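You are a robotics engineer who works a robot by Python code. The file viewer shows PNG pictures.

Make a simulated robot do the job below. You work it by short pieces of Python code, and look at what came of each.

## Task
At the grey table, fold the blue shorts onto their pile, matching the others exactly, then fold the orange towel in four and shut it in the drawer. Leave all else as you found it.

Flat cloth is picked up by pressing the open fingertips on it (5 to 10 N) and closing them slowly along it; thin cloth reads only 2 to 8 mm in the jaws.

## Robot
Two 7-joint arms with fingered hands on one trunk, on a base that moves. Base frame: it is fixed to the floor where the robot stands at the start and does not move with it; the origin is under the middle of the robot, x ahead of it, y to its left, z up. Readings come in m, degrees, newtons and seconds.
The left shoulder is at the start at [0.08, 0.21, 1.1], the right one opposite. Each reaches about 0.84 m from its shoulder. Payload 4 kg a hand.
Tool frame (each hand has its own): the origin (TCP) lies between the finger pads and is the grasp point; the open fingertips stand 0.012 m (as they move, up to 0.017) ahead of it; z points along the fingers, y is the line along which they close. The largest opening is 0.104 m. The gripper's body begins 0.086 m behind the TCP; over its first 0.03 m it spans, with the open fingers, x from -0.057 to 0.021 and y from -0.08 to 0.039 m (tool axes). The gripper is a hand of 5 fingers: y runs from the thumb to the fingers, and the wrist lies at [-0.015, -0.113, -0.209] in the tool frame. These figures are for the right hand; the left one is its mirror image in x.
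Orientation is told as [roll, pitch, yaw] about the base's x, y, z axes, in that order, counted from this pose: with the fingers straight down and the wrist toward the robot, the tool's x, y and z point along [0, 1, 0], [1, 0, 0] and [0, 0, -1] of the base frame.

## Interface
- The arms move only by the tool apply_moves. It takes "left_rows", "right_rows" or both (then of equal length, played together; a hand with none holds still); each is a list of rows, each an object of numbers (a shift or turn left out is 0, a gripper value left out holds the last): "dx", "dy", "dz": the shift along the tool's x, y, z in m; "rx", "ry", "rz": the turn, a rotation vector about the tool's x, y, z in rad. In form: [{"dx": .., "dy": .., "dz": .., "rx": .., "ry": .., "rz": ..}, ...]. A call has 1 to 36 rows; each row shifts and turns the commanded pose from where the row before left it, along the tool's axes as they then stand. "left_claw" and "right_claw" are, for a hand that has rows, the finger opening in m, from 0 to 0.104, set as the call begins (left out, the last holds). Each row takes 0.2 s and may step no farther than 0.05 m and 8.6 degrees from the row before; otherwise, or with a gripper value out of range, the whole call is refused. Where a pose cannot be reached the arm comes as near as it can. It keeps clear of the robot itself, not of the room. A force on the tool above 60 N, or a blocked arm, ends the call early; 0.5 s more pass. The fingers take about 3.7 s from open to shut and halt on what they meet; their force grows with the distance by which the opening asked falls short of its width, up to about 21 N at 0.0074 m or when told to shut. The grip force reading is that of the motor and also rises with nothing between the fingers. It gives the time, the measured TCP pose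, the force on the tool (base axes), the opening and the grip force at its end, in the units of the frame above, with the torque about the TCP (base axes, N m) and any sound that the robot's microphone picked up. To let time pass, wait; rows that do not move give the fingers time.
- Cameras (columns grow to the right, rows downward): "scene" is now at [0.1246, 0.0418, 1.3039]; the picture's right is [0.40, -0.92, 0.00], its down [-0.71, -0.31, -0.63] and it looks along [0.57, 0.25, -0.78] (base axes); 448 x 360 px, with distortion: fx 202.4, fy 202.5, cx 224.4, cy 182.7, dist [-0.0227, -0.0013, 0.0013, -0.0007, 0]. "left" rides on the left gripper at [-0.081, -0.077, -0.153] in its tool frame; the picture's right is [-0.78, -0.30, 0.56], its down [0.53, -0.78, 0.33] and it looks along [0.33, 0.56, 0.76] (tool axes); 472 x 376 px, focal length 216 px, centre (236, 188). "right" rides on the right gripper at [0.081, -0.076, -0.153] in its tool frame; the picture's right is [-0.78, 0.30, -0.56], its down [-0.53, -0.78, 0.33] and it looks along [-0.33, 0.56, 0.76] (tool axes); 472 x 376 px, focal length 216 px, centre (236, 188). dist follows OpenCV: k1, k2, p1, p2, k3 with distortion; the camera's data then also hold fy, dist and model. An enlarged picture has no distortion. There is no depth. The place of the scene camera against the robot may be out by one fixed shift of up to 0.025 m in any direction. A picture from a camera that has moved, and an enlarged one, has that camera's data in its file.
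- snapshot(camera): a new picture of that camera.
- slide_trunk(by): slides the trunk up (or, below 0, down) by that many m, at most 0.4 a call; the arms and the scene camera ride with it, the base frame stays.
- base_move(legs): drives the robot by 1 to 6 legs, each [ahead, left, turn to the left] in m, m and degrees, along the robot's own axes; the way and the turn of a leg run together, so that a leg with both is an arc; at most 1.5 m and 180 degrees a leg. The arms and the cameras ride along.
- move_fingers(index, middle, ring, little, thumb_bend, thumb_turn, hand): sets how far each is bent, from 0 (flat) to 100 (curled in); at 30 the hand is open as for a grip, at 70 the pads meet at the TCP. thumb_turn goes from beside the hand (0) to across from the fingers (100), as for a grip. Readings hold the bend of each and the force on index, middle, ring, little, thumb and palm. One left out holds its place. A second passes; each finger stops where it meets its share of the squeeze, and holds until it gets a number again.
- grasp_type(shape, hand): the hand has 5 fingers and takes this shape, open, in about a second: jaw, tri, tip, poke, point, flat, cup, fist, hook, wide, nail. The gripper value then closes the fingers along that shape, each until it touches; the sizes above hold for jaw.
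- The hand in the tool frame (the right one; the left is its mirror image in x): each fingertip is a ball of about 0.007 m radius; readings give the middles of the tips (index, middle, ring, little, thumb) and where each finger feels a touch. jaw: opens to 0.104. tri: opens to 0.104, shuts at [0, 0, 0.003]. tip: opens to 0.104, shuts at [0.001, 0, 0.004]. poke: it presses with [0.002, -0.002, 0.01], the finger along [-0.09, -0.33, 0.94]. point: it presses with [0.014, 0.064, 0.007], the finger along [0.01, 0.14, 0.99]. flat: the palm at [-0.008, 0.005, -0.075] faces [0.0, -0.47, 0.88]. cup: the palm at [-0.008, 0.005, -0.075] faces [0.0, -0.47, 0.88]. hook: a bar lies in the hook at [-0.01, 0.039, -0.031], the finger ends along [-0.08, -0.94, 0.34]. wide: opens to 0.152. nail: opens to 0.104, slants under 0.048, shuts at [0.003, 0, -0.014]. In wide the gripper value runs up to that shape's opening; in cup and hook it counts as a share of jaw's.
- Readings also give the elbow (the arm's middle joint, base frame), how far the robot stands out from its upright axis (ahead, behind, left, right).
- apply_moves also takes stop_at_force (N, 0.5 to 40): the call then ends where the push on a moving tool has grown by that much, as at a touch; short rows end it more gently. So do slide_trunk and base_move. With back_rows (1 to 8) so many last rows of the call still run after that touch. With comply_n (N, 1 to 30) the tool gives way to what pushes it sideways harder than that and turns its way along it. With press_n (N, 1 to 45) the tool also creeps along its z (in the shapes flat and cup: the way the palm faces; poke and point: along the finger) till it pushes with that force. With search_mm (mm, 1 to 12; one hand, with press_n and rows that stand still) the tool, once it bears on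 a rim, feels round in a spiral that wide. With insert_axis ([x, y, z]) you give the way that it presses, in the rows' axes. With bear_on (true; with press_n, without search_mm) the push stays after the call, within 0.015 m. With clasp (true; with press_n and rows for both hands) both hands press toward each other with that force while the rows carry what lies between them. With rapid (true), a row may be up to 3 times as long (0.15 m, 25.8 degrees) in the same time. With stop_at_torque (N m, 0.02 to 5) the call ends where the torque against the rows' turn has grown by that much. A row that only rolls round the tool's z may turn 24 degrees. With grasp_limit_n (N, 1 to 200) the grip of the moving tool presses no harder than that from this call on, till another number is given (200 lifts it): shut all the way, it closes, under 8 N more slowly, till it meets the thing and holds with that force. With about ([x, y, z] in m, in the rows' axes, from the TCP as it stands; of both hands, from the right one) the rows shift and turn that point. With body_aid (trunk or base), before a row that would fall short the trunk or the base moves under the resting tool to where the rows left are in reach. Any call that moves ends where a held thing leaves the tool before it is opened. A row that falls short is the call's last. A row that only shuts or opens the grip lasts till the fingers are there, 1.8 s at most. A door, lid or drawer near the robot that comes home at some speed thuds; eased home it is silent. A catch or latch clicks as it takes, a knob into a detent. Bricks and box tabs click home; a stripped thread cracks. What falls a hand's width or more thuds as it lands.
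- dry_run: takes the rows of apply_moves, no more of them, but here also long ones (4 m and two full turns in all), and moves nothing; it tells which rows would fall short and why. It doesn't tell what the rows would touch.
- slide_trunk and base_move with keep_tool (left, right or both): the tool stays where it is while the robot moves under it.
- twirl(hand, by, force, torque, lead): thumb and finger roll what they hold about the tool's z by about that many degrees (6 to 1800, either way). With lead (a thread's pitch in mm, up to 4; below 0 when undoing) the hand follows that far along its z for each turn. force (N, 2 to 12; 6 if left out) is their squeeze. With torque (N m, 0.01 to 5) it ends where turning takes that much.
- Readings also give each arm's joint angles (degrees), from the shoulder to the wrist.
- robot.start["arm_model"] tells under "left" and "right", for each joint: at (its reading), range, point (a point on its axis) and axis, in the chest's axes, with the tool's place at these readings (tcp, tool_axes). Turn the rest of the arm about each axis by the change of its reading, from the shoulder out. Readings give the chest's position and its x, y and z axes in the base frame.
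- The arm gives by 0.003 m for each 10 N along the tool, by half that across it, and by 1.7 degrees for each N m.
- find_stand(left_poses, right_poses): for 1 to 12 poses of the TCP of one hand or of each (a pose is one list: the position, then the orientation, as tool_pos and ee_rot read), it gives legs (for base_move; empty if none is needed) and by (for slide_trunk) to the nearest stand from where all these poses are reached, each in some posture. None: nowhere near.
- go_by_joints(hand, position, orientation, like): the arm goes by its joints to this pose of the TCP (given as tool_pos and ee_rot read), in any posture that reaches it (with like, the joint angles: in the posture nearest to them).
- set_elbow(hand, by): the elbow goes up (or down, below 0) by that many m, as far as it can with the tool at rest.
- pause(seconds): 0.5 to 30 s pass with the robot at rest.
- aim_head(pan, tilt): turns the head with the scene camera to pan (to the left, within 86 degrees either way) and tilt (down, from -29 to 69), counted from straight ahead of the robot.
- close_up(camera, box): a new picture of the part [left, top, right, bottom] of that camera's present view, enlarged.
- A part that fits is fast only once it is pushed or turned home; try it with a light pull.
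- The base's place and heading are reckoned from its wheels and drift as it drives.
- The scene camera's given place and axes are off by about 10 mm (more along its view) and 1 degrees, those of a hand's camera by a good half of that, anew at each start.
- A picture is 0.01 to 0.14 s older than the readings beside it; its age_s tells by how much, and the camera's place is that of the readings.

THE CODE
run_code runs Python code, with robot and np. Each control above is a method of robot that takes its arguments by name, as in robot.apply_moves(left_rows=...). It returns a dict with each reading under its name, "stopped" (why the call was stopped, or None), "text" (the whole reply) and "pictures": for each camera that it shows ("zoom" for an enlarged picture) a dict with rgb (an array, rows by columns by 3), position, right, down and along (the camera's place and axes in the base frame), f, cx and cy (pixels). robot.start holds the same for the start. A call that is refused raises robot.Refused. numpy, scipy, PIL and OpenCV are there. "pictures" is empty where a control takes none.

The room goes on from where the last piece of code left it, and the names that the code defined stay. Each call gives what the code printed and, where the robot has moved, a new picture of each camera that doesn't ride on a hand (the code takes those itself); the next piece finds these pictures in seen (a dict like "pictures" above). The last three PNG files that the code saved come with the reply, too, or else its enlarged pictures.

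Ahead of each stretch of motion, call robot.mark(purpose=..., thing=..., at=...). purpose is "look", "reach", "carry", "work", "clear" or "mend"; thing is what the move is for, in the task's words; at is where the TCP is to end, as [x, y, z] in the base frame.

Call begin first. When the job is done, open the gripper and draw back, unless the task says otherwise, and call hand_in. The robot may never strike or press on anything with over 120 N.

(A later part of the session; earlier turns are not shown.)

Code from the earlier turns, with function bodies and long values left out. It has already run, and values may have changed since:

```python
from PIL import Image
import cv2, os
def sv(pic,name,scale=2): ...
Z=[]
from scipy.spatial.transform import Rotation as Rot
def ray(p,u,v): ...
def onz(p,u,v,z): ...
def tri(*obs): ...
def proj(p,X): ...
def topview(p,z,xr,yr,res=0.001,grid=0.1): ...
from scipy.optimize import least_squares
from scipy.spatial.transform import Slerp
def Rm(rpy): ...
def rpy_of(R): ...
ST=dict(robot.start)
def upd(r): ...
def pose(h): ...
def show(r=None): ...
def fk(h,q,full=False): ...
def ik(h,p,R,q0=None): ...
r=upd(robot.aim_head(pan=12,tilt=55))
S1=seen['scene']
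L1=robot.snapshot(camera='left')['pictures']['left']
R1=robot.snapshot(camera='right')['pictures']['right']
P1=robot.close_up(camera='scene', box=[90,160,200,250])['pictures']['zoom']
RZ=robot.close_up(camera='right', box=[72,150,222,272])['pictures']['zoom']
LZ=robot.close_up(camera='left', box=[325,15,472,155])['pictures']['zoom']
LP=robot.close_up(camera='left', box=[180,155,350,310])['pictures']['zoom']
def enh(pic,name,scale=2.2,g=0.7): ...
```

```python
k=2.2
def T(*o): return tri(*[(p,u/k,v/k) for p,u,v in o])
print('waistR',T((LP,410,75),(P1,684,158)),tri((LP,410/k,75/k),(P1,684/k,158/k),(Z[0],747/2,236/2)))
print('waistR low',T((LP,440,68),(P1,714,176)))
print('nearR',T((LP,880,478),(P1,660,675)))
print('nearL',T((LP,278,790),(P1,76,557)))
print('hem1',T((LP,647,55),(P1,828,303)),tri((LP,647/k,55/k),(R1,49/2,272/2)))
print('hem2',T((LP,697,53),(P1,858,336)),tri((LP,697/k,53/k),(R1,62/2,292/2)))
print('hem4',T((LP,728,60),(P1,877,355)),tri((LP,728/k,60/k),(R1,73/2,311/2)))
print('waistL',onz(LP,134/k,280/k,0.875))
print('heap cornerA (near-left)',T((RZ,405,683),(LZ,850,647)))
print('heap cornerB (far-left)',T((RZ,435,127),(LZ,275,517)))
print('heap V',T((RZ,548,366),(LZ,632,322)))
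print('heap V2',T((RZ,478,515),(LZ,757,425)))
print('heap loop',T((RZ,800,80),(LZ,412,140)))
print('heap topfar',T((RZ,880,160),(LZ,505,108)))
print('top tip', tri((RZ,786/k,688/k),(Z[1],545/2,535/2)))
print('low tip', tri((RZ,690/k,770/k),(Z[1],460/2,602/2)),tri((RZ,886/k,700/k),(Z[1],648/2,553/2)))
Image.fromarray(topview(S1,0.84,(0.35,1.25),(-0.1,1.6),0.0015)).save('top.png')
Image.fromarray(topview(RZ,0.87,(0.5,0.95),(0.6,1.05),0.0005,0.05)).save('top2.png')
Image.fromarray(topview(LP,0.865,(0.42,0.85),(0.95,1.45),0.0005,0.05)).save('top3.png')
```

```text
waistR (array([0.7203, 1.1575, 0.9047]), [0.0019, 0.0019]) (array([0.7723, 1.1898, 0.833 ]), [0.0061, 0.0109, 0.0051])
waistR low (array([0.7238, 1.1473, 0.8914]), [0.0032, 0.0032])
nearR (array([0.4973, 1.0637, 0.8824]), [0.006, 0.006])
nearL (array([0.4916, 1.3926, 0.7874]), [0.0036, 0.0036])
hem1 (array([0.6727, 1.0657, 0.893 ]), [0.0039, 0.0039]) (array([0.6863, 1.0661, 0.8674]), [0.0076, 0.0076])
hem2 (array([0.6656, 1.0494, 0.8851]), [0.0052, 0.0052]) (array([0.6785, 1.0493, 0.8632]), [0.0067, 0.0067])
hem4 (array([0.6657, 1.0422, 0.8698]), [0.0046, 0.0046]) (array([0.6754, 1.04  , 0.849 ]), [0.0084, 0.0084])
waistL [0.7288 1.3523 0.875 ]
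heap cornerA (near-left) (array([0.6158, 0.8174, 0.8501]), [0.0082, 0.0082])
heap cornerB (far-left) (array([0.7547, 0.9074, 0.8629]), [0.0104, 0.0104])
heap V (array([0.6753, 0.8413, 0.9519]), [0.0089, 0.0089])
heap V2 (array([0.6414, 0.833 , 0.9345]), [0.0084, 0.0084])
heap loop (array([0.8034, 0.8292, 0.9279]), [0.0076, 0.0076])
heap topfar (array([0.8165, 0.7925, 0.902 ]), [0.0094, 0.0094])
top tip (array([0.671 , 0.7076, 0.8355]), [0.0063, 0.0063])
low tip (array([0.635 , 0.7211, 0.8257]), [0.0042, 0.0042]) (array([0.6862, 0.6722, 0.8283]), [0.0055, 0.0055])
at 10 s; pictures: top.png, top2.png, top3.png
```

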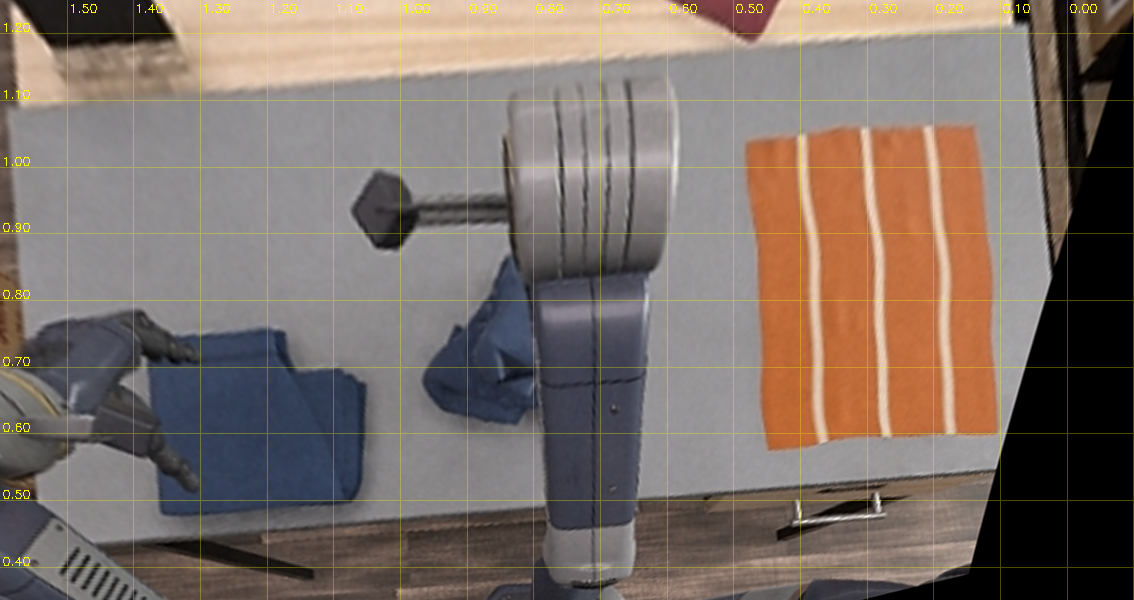

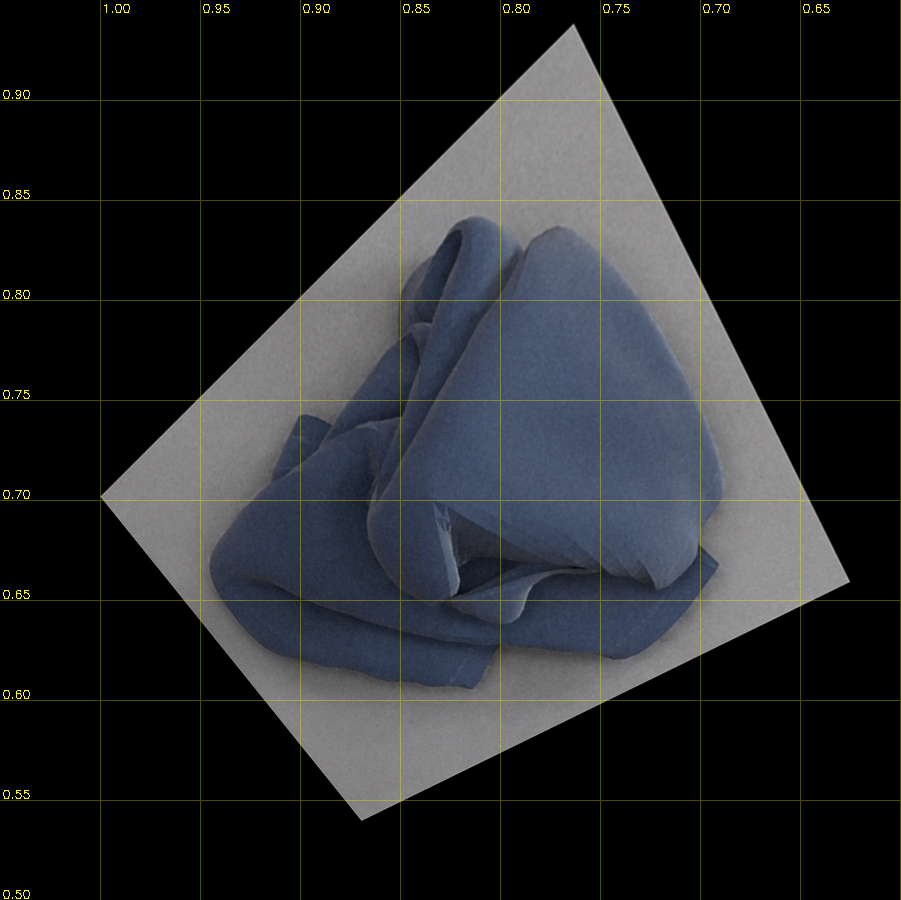

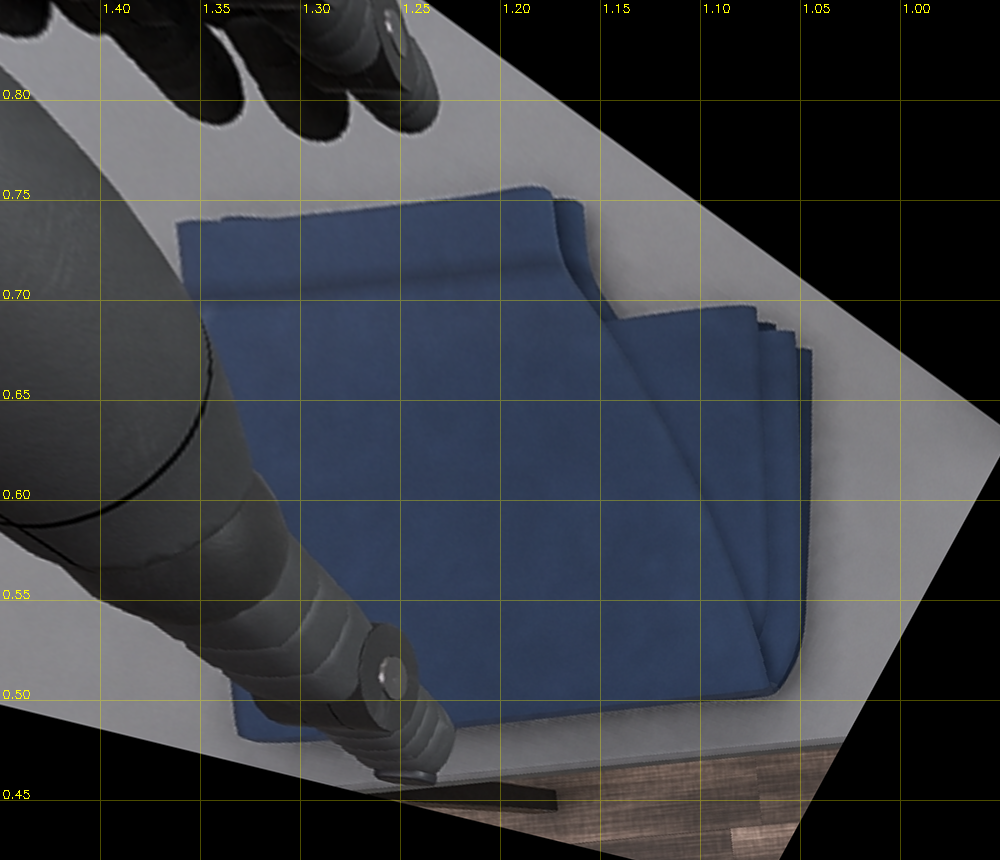

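```python
def enh2(pic,name,scale=2.2):
    g=pic['rgb'].astype(np.float32).mean(2); g=cv2.GaussianBlur(g,(0,0),0.7)
    rgb=pic['rgb'].astype(int); m=(rgb[...,2]-rgb[...,0]>12).astype(np.float32)
    b=cv2.GaussianBlur(g*m,(0,0),14)/(cv2.GaussianBlur(m,(0,0),14)+1e-3)
    o=np.where(m>0,np.clip(128+260*(g/(b+1e-3)-1),0,255),235)
    Image.fromarray(cv2.resize(o.astype(np.uint8),None,fx=scale,fy=scale,interpolation=cv2.INTER_CUBIC)).save(name)
A=robot.close_up(camera='right', box=[76,160,160,255])['pictures']['zoom']
B=robot.close_up(camera='right', box=[128,190,215,268])['pictures']['zoom']
C=robot.close_up(camera='left', box=[335,60,450,155])['pictures']['zoom']
enh2(A,'a.png');enh2(B,'b.png');enh2(C,'c.png')
```

```text
at 10 s; pictures: a.png, b.png, c.png
```

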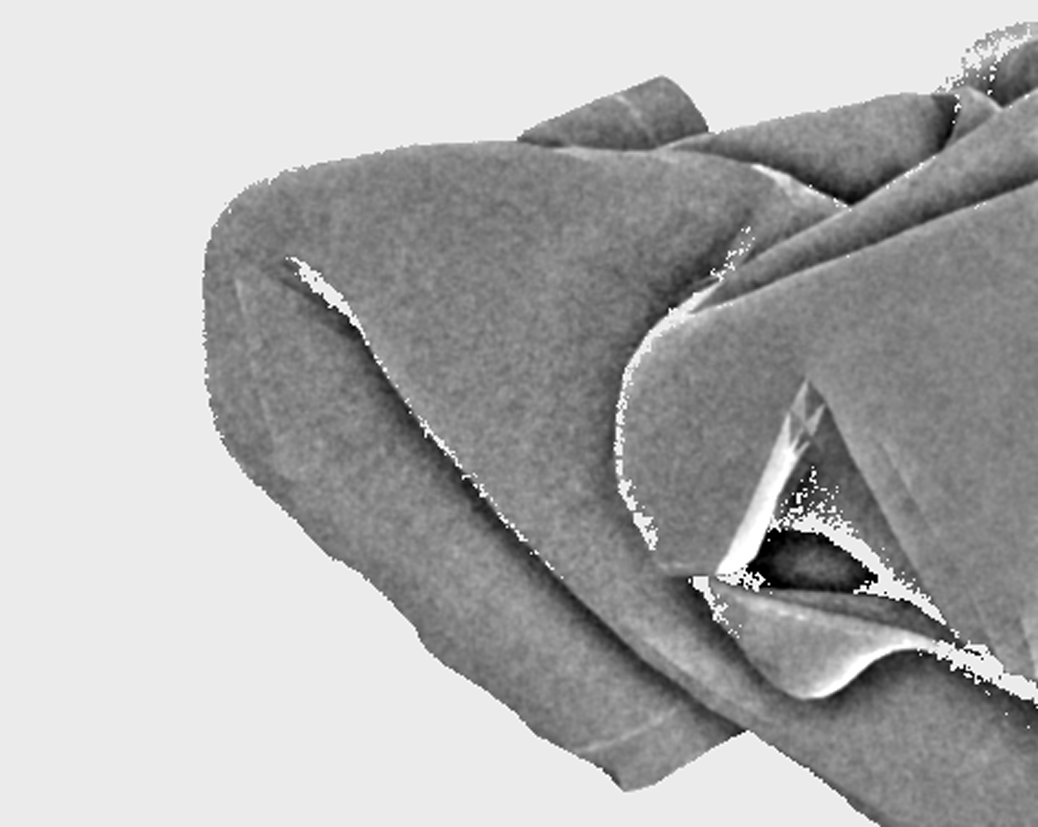

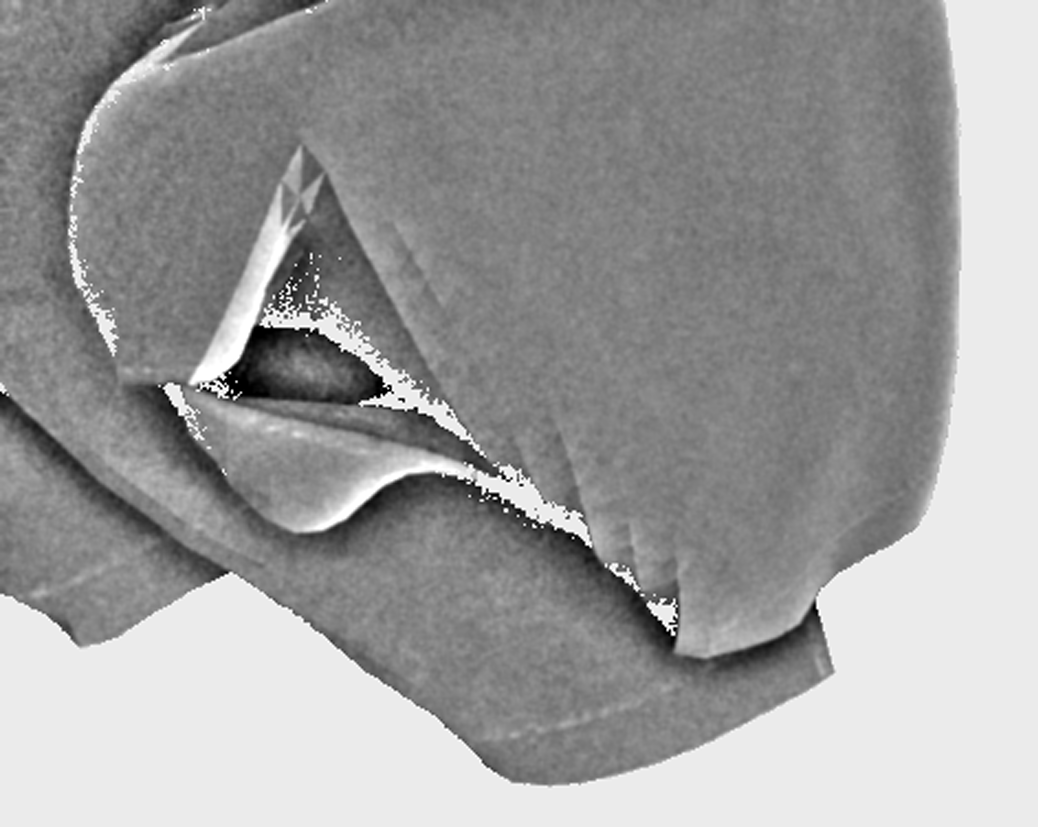

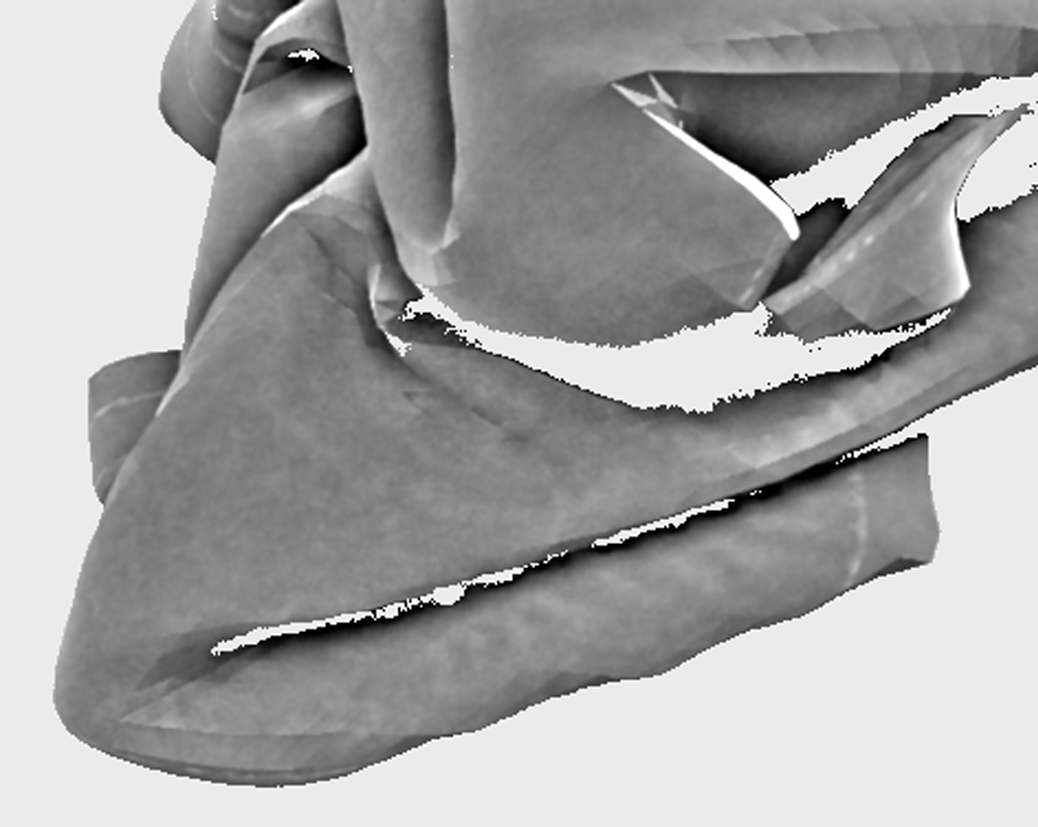

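```python
import time,glob
SZ={'scene':(448,360),'left':(472,376),'right':(472,376)}
def hires(cam,n=3,box=None):
    W,H=SZ[cam]; b=box or [0,0,W,H]
    w=(b[2]-b[0])/n;h=(b[3]-b[1])/n;tiles=[]
    for i in range(n):
        for j in range(n):
            bb=[max(0,b[0]+j*w-3),max(0,b[1]+i*h-3),min(W,b[0]+(j+1)*w+3),min(H,b[1]+(i+1)*h+3)]
            tiles.append(robot.close_up(camera=cam,box=[int(round(x)) for x in bb])['pictures']['zoom'])
    f=float(np.median([t['f'] for t in tiles]))
    x0=min(-t['cx']/t['f'] for t in tiles);x1=max((t['rgb'].shape[1]-t['cx'])/t['f'] for t in tiles)
    y0=min(-t['cy']/t['f'] for t in tiles);y1=max((t['rgb'].shape[0]-t['cy'])/t['f'] for t in tiles)
    Wm,Hm=int((x1-x0)*f),int((y1-y0)*f);cx,cy=-x0*f,-y0*f
    acc=np.zeros((Hm,Wm,3),np.float32);ws=np.zeros((Hm,Wm),np.float32)
    for t in tiles:
        s=f/t['f'];M=np.array([[s,0,cx-s*t['cx']],[0,s,cy-s*t['cy']]])
        hh,ww=t['rgb'].shape[:2];wt=np.minimum.outer(np.minimum(np.arange(hh),np.arange(hh)[::-1]),np.minimum(np.arange(ww),np.arange(ww)[::-1])).astype(np.float32)**2
        wt=cv2.warpAffine(wt,M,(Wm,Hm));acc+=cv2.warpAffine(t['rgb'].astype(np.float32),M,(Wm,Hm),flags=cv2.INTER_CUBIC,borderMode=cv2.BORDER_REPLICATE)*wt[...,None];ws+=wt
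    o={k:tiles[0][k] for k in('position','right','down','along')}
    o.update(rgb=np.clip(acc/(ws[...,None]+1e-6),0,255).astype(np.uint8),f=f,cx=cx,cy=cy,cam=cam,st=dict(ST))
    return o
t0=time.time()
HS1=hires('scene');HL1=hires('left');HR1=hires('right')
print(time.time()-t0,HS1['rgb'].shape,HS1['f'])
sv(HS1,'a.png',1);sv(HL1,'b.png',1);sv(HR1,'c.png',1)
```

```text
15.384535551071167 (1049, 1317, 3) 554.9
at 10 s; pictures: a.png, b.png, c.png
```

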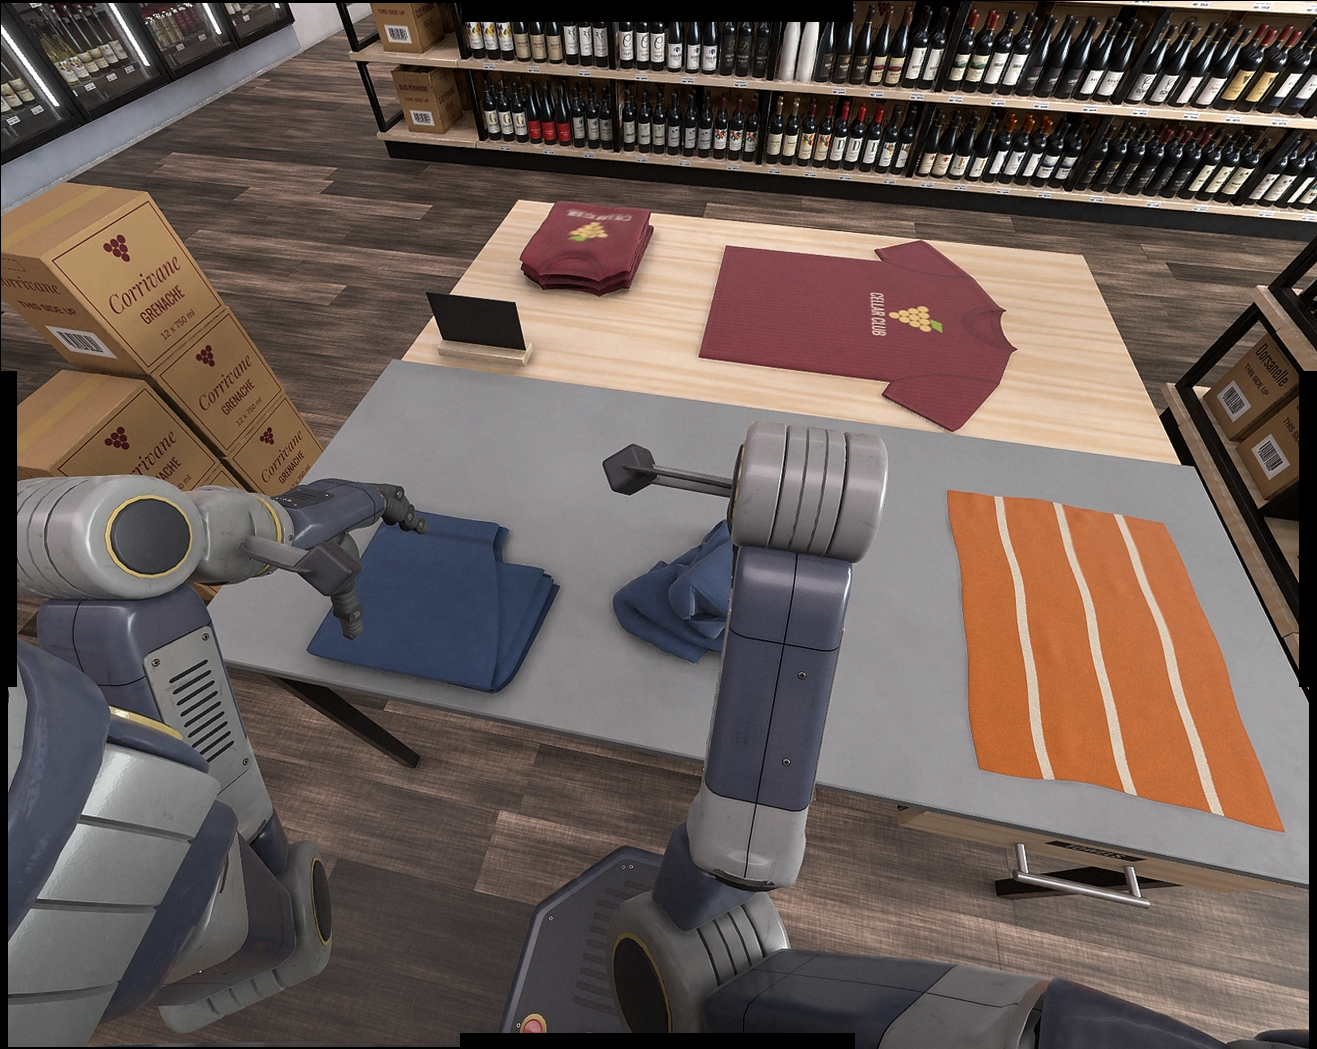

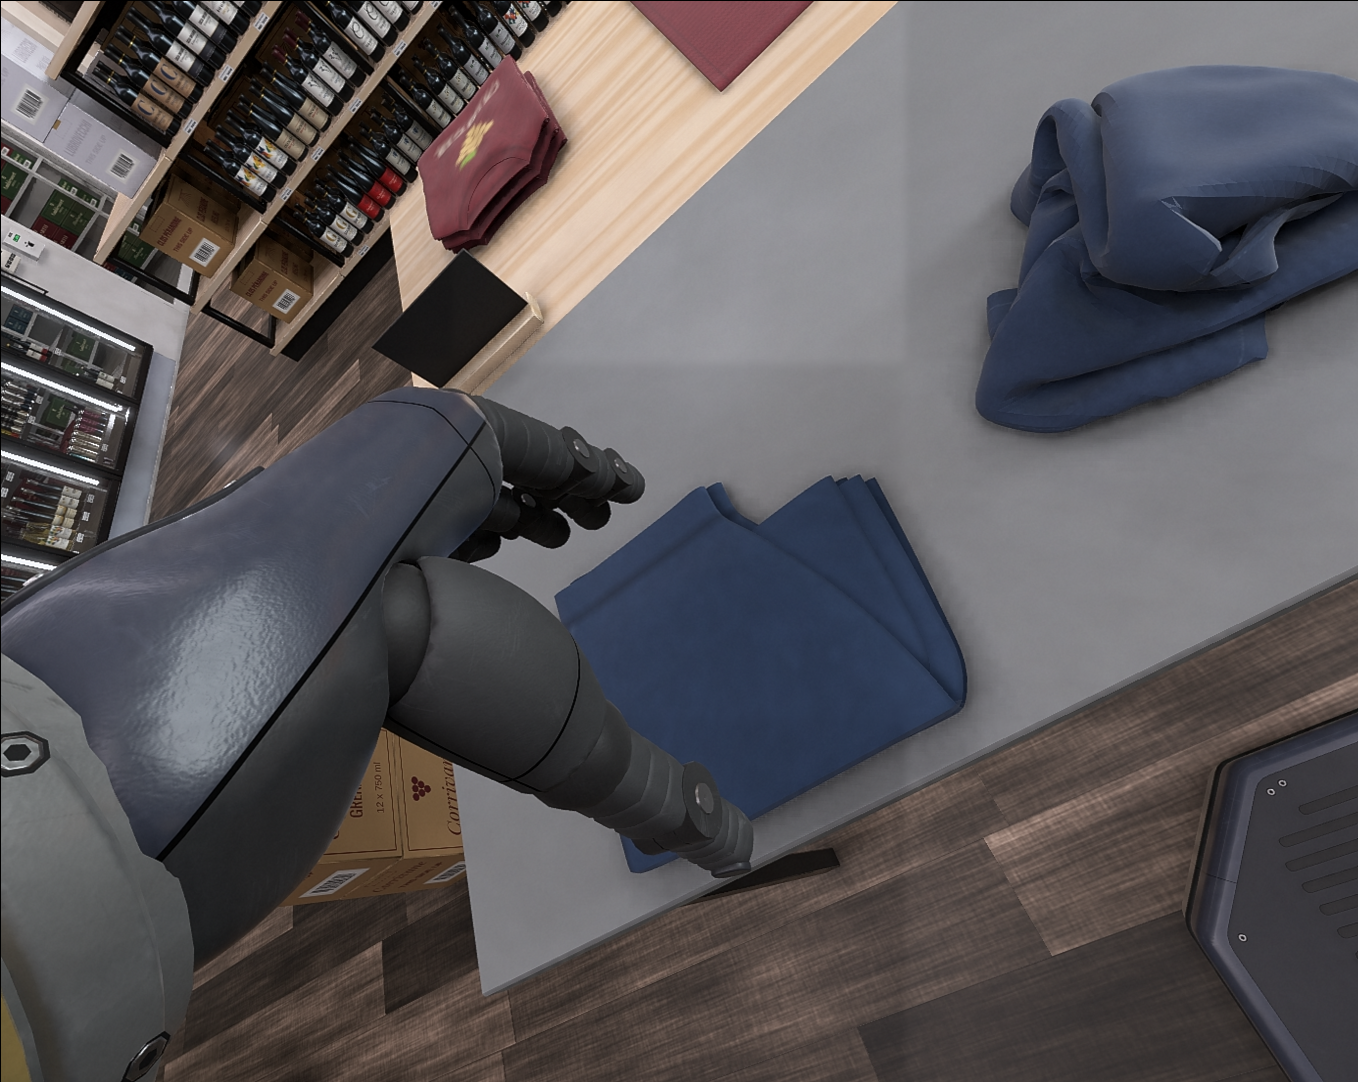

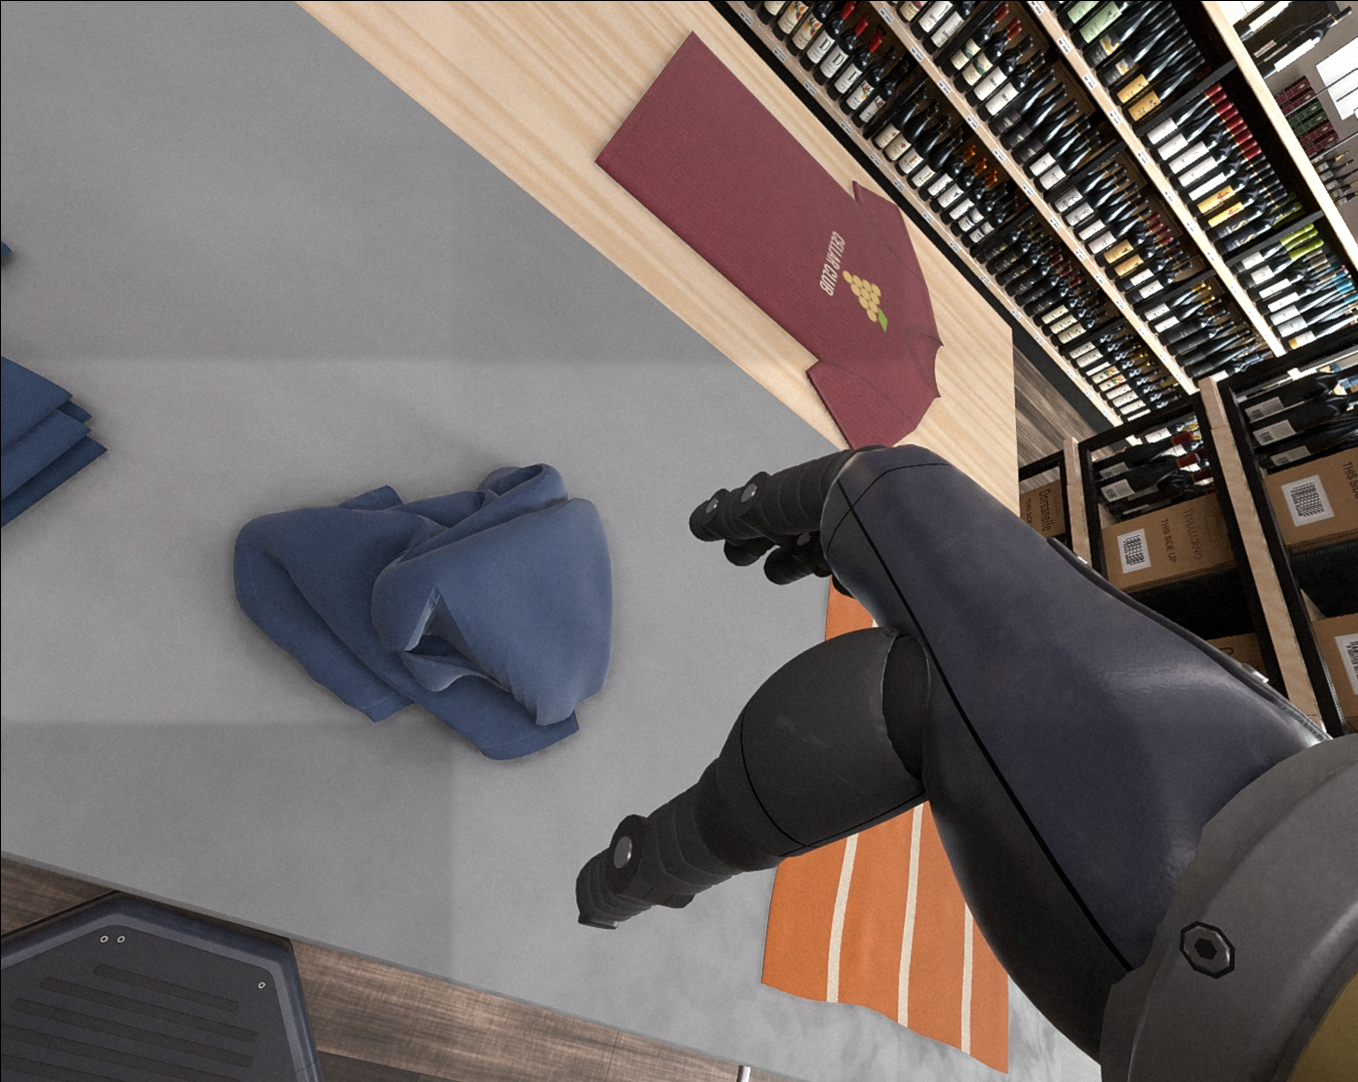

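```python
CAL={c:np.zeros(6) for c in SZ}   # rotvec (cam axes), shift (cam axes)
def cor(p,cam=None,cal=None):
    cam=cam or p['cam'];c=(cal or CAL)[cam]
    M=np.stack([p['right'],p['down'],p['along']],1);U,_,Vt=np.linalg.svd(M);M=U@Vt
    M2=M@Rot.from_rotvec(c[:3]).as_matrix();q=dict(p)
    q.update(position=np.array(p['position'])+M@c[3:],right=M2[:,0],down=M2[:,1],along=M2[:,2]);return q
sift=cv2.SIFT_create(8000,contrastThreshold=0.015)
def feats(p):
    if 'kp' not in p:
        k,d=sift.detectAndCompute(cv2.cvtColor(p['rgb'],cv2.COLOR_RGB2GRAY),None);p['kp']=np.array([x.pt for x in k]);p['de']=d
    return p['kp'],p['de']
def rays(p,uv):
    d=np.outer((uv[:,0]-p['cx'])/p['f'],p['right'])+np.outer((uv[:,1]-p['cy'])/p['f'],p['down'])+np.array(p['along'])
    return d/np.linalg.norm(d,axis=1)[:,None]
def epi(p,q,a,b):
    d1,d2=rays(p,a),rays(q,b);t=np.array(q['position'])-np.array(p['position']);t/=np.linalg.norm(t)
    n1=np.cross(t,d1);n2=np.cross(t,d2)
    return np.sum(n1*d2,1)/np.sqrt((n1**2).sum(1)+(n2**2).sum(1))
def match(p,q,tol=0.03):
    k1,d1=feats(p);k2,d2=feats(q);m=cv2.BFMatcher().knnMatch(d1,d2,k=2)
    g=[(a.queryIdx,a.trainIdx) for a,b in m if a.distance<0.75*b.distance]
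    a=k1[[i for i,j in g]];b=k2[[j for i,j in g]];ok=np.abs(epi(cor(p),cor(q),a,b))<tol
    return p,q,a[ok],b[ok]
PAIRS=[match(HS1,HL1),match(HS1,HR1),match(HL1,HR1)];print([len(x[2]) for x in PAIRS])
S,L,R=HS1,HL1,HR1
MAN=[[(S,699,357),(L,722,91),(R,595,161)],[(S,725,246),(R,693,32)],[(S,875,250),(R,853,181)],[(S,882,394),(R,806,371)],[(S,1017,349),(R,940,396)],[(S,1005,310),(R,943,345)],
[(S,980,768),(R,761,982)],[(S,1284,831),(R,1007,1073)],[(S,623,867),(L,1271,792),(R,104,939)],[(S,631,867),(L,1283,783),(R,121,939)],[(S,551,918),(L,1243,938)],
[(S,426,292),(L,372,347)],[(S,516,302),(L,465,249)],[(S,545,569),(L,831,476),(R,72,396)],[(S,553,577),(L,860,475),(R,87,429)],[(S,560,585),(L,875,479),(R,107,449)],[(S,696,661),(L,1266,357),(R,375,721)],[(S,1084,255),(R,1012,327)],[(L,1161,200),(R,437,589)],[(L,1221,249),(R,409,650)]]
KNOWN=[]  # (pic,u,v,X,sigma_px)
def tri0(obs):
    A=np.zeros((3,3));b=np.zeros(3)
    for p,u,v in obs:
        o,d=ray(p,u,v);M=np.eye(3)-np.outer(d,d);A+=M;b+=M@o
    return np.linalg.solve(A,b)
PLANE=[]
def ba():
    cams=list(SZ)
    def f(x):
        cal={c:x[6*i:6*i+6] for i,c in enumerate(cams)};cache={}
        def C(p):
            if id(p) not in cache: cache[id(p)]=cor(p,cal=cal)
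            return cache[id(p)]
        r=[]
        for p,q,a,b in PAIRS: r.append(epi(C(p),C(q),a,b)*600/1.0)
        for ob in MAN:
            o=[(C(p),u,v) for p,u,v in ob];X=tri0(o)
            for p,u,v in o: r.append((proj(p,X)[0]-[u,v])/p['f']*600/1.0)
        for p,u,v,X,s in KNOWN: r.append((proj(C(p),X)[0]-[u,v])/s)
        for ob,z,s in PLANE: r.append([(tri0([(C(p),u,v) for p,u,v in ob])[2]-z)/s])
        r=np.concatenate(r);r=np.sign(r)*np.sqrt(4*np.log1p(r*r/4))
        pr=[cal[c]/np.r_[[0.012 if c=='scene' else 0.007]*3,[0.012 if c=='scene' else 0.004]*3] for c in cams]
        return np.concatenate([r]+pr)
    s=least_squares(f,np.concatenate([CAL[c] for c in cams]),x_scale=0.01,max_nfev=60)
    for i,c in enumerate(cams): CAL[c]=s.x[6*i:6*i+6];print(c,np.degrees(CAL[c][:3]).round(2),(CAL[c][3:]*1000).round(1))
    print('median res',np.median(np.abs(s.fun)))
ba()
def TT(*o): return tri(*[(cor(p),u,v) for p,u,v in o])
for ob in MAN: print(TT(*ob))
print(proj(cor(S),cor(R)['position']),proj(cor(S),cor(L)['position']))
```

```text
[349, 68, 19]
scene [ 0.59 -0.45 -0.43] [16.1  7.5 -0.9]
left [-0.49  0.32  0.45] [ 4.7  1.6 -1.1]
right [0.14 0.52 0.21] [-1.4 -6.4 -1.8]
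median res 0.20972426281153284
(array([1.3151, 0.9804, 0.8126]), [0.0005, 0.001, 0.0009])
(array([1.7878, 1.026 , 0.8168]), [0.0016, 0.0016])
(array([1.9031, 0.6411, 0.8061]), [0.0004, 0.0004])
(array([1.3104, 0.5884, 0.8082]), [0.0, 0.0])
(array([1.5646, 0.304 , 0.7993]), [0.0003, 0.0003])
(array([1.7077, 0.3231, 0.8042]), [0.0008, 0.0008])
(array([0.589 , 0.4293, 0.825 ]), [0.0001, 0.0001])
(array([0.6185, 0.0803, 0.823 ]), [0.0004, 0.0004])
(array([0.3912, 0.8733, 0.2692]), [0.0005, 0.0003, 0.0002])
(array([0.396 , 0.8583, 0.268 ]), [0.0005, 0.0006, 0.0005])
(array([0.2702, 0.9799, 0.2717]), [0.0002, 0.0002])
(array([1.1888, 1.5267, 0.9443]), [0.0004, 0.0004])
(array([1.2146, 1.3402, 0.9393]), [0.0008, 0.0008])
(array([0.6933, 1.0699, 0.8508]), [0.0009, 0.0006, 0.0003])
(array([0.6803, 1.0501, 0.8539]), [0.0025, 0.0019, 0.0008])
(array([0.683 , 1.0436, 0.8312]), [0.0013, 0.0013, 0.0002])
(array([0.6212, 0.8129, 0.8321]), [0.002, 0.001, 0.0011])
(array([2.0653, 0.0974, 0.7938]), [0.0027, 0.0027])
(array([0.6816, 0.8373, 0.9374]), [0.0008, 0.0008])
(array([0.6477, 0.8286, 0.9189]), [0.0002, 0.0002])
[[637.0679 470.4123]] [[348.2984 581.0235]]
at 10 s; pictures: none, as the robot has not moved
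```

```python
from scipy.interpolate import PchipInterpolator
def asR(o): o=np.array(o,float); return o if o.shape==(3,3) else Rm(o)
def curve(h,wps,start=None):
    p0,R0_=start or pose(h);P=[p0];Rs=[R0_]
    for w in wps:
        P.append(np.array(w[0],float));Rs.append(Rs[-1] if (len(w)<2 or w[1] is None) else asR(w[1]))
    P=np.array(P);rot=Rot.from_matrix(np.array(Rs))
    c=np.maximum(np.linalg.norm(np.diff(P,axis=0),axis=1),(rot[:-1].inv()*rot[1:]).magnitude()*0.3)
    return P,rot,np.maximum(c,1e-4)
def plan(left=None,right=None,v=0.035,ease=True,lin=False,tail=0):
    cs={h:curve(h,w) for h,w in(('left',left),('right',right)) if w}
    if len({len(c[2]) for c in cs.values()})==1:
        cm=np.max([c[2] for c in cs.values()],0);cs={h:(c[0],c[1],cm) for h,c in cs.items()}
    Lm=max(c[2].sum() for c in cs.values());n=max(1,int(np.ceil(Lm/v))+(2 if ease and Lm>v else 0))
    while True:
        w=np.ones(n)
        if ease and n>=3: w[0]=w[-1]=0.4
        if ease and n>=6: w[0]=w[-1]=0.3;w[1]=w[-2]=0.7
        s=np.r_[0,np.cumsum(w)]/w.sum();out={};ok=True;ps={}
        for h,(P,rot,c) in cs.items():
            t=np.r_[0,np.cumsum(c)]/c.sum();t[-1]=1;s=np.clip(s,0,1)
            pp=np.stack([np.interp(s,t,P[:,i]) for i in range(3)],1) if (lin or len(P)==2) else PchipInterpolator(t,P)(s)
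            rr=Slerp(t,rot)(s);M=rr.as_matrix();rows=[]
            for i in range(n):
                d=M[i].T@(pp[i+1]-pp[i]);r=(rr[i].inv()*rr[i+1]).as_rotvec()
                if np.linalg.norm(d)>0.049 or np.linalg.norm(r)>0.148: ok=False
                rows.append(dict(zip(('dx','dy','dz','rx','ry','rz'),map(float,np.r_[d,r]))))
            out[h+'_rows']=rows+[{'dx':0.}]*tail
        if ok: return out
        n+=1
def dry(**k):
    rows=plan(**k);r=robot.dry_run(**rows);print(len(list(rows.values())[0]),r['text']);return r
def mv(left=None,right=None,v=0.035,ease=True,lin=False,tail=0,quiet=False,**kw):
    rows=plan(left,right,v,ease,lin,tail);n=len(list(rows.values())[0]);k=int(np.ceil(n/36));m=int(np.ceil(n/k))
    for i in range(0,n,m):
        r=upd(robot.apply_moves(**{a:b[i:i+m] for a,b in rows.items()},**kw))
        if r.get('stopped'): break
    if not quiet: show(r)
    return r
def snap(cam,box=None):
    p=robot.close_up(camera=cam,box=[int(b) for b in box])['pictures']['zoom'] if box is not None else robot.snapshot(camera=cam)['pictures'][cam]
    p=dict(p);p['cam']=cam;return p
def zoomat(cam,X,half=60):
    p=cor(snap(cam));u,v=proj(p,X)[0];W,H=SZ[cam];hw=half*W/H
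    u=np.clip(u,hw,W-hw);v=np.clip(v,half,H-half)
    return snap(cam,[u-hw,v-half,u+hw,v+half])
w=[([0.61,0.70,1.01],[0,-15,4])]
dry(right=w)
robot.mark(purpose='reach',thing='blue shorts',at=w[0][0])
mv(right=w,right_claw=0.07)
HR2=hires('right');sv(HR2,'a.png',1)
A2=zoomat('right',[0.68,0.75,0.88],75);enh(A2,'b.png')
```

```text
7 every row is in reach
right fingertips at the last pose, as now bent (base frame): [[0.665, 0.709, 1.022], [0.668, 0.692, 1.022], [0.668, 0.675, 1.026], [0.662, 0.66, 1.043], [0.553, 0.695, 0.993]]
stopped: None t 12.5
left [0.4974, 1.0967, 1.1275] [-0.1, 0.1, 3.9] F [1.0, 0.6, -0.4] w 0.1037 g 0.1 q [97.0, 16.4, -60.7, 136.3, 35.0, -106.2, -11.6] el [0.222, 1.047, 1.09]
right [0.6091, 0.6992, 1.0108] [0.0, -14.9, 3.9] F [0.3, 0.9, -0.1] w 0.0683 g 0.0 q [-86.4, -19.4, 43.6, 116.8, -25.5, -67.0, 51.5] el [0.269, 0.444, 1.102]
base [0.1867, 0.7623, 3.9] chest [0.1893, 0.7618, 1.38]
at 12 s; pictures: scene, a.png, b.png
```

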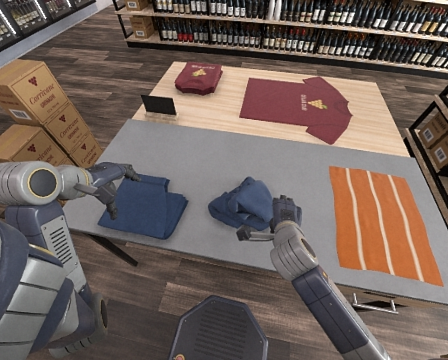

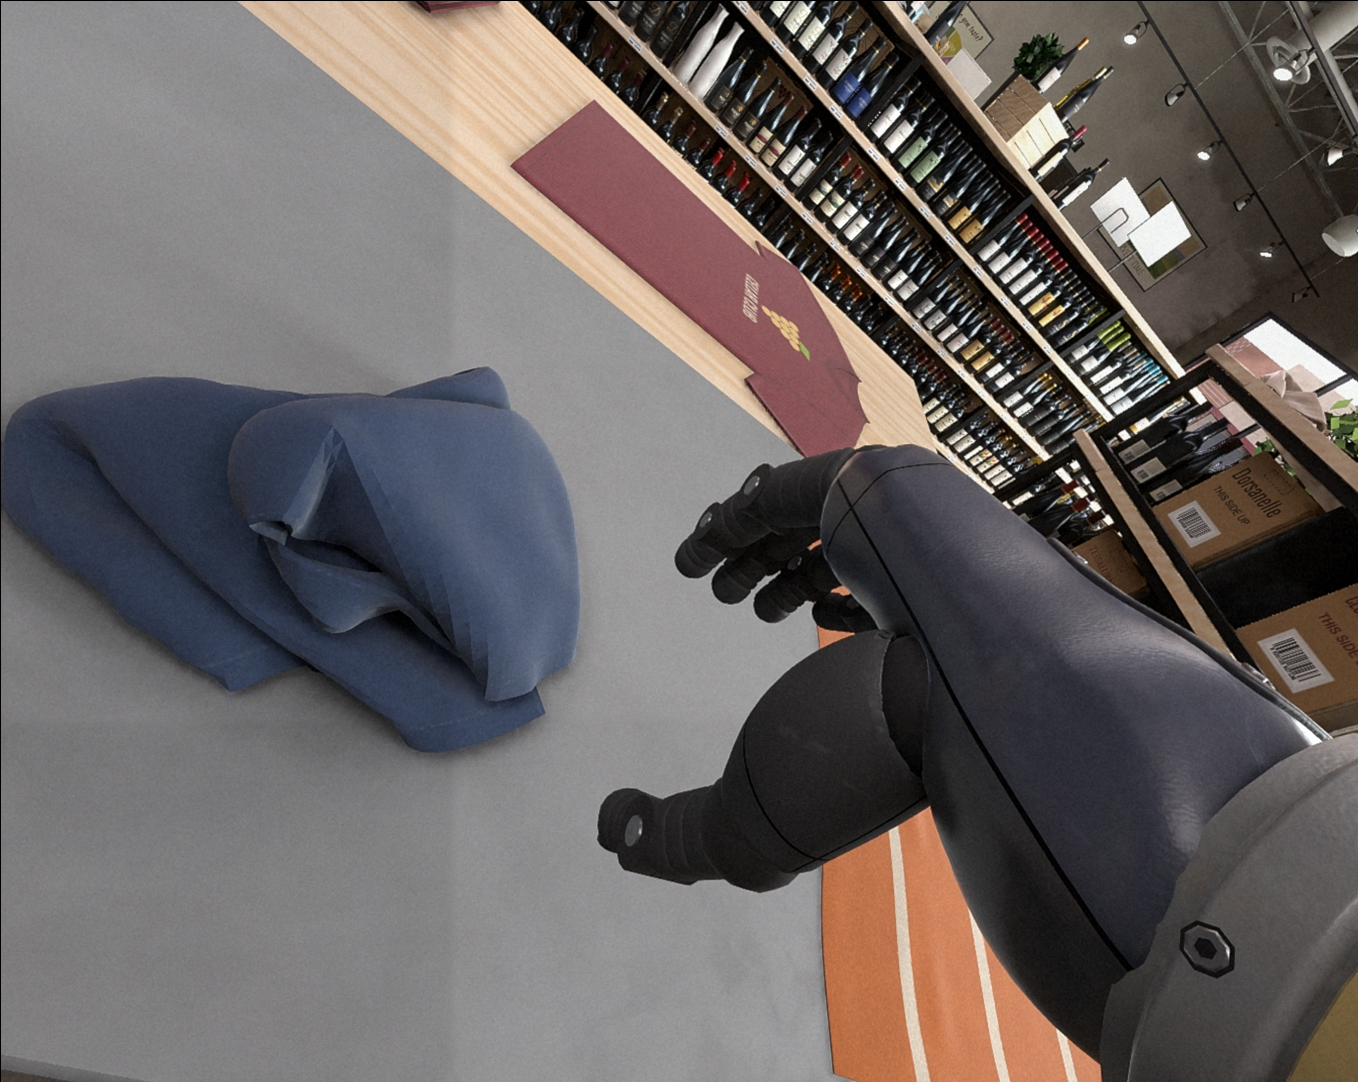

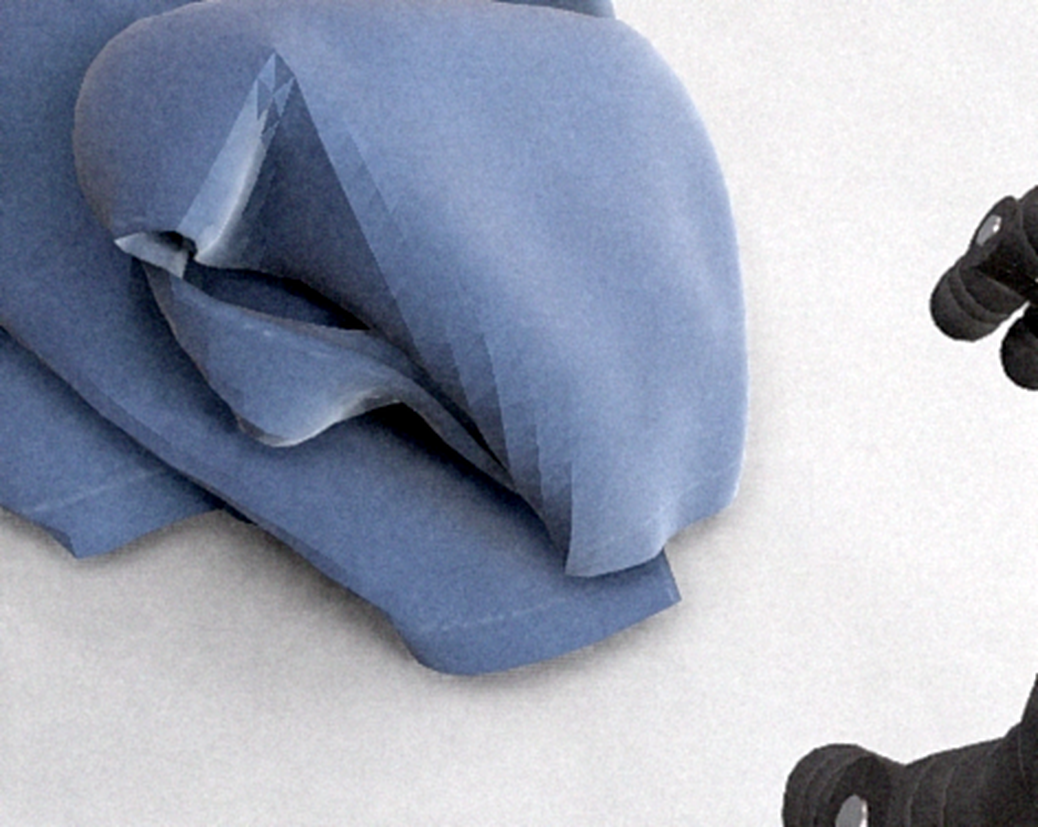

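```python
PAIRS.append(match(HR1,HR2));PAIRS.append(match(HS1,HR2));print([len(x[2]) for x in PAIRS])
R2=HR2
MAN[0].append((R2,511,165));MAN[1].append((R2,596,100));MAN[3].append((R2,745,377));MAN[4].append((R2,867,422));MAN[5].append((R2,861,381));MAN[6].append((R2,833,1073));MAN[16].append((R2,231,691));MAN[18].append((R2,335,427))
ba()
for i in (0,1,3,4,6,7,16,18): print(TT(*MAN[i]))
print('top tip',TT((R,537,724),(R2,486,701)))
print('top tip right',TT((R,602,692),(R2,573,664)))
print('low corner',TT((R,579,731),(R2,545,713)))
print('low round',TT((R,497,759),(R2,432,752)))
print('flap',TT((R,438,691),(R2,335,631)))
SZ2=zoomat('scene',[0.71,0.80,0.88],36);enh(SZ2,'a.png')
A3=zoomat('right',[0.66,0.81,0.91],36);enh(A3,'b.png')
```

```text
[349, 68, 19, 418, 54]
scene [ 0.86 -0.49 -0.57] [16.9  3.7  1.8]
left [-0.31  0.08  0.28] [ 3.2 -2.3 -0.8]
right [0.46 0.74 0.32] [ 0.2 -9.7 -2.5]
median res 0.205893035398369
(array([1.3151, 0.9815, 0.8238]), [0.0004, 0.0015, 0.0007, 0.0011])
(array([1.7751, 1.0246, 0.8347]), [0.0039, 0.001, 0.0028])
(array([1.3004, 0.5949, 0.8266]), [0.0002, 0.0005, 0.0006])
(array([1.5561, 0.3147, 0.8157]), [0.0002, 0.0011, 0.0012])
(array([0.5941, 0.4345, 0.8332]), [0.0011, 0.0007, 0.0016])
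(array([0.6244, 0.0897, 0.8316]), [0.0003, 0.0003])
(array([0.627 , 0.8136, 0.8351]), [0.0032, 0.0004, 0.0013, 0.0025])
(array([0.6861, 0.8385, 0.9425]), [0.0008, 0.0008, 0.0])
top tip (array([0.6796, 0.7122, 0.8379]), [0.0006, 0.0006])
top tip right (array([0.7278, 0.6759, 0.8426]), [0.001, 0.001])
low corner (array([0.6916, 0.6786, 0.8384]), [0.0005, 0.0005])
low round (array([0.646 , 0.7234, 0.8272]), [0.0014, 0.0014])
flap (array([0.6568, 0.7938, 0.8628]), [0.0001, 0.0001])
at 12 s; pictures: a.png, b.png
```

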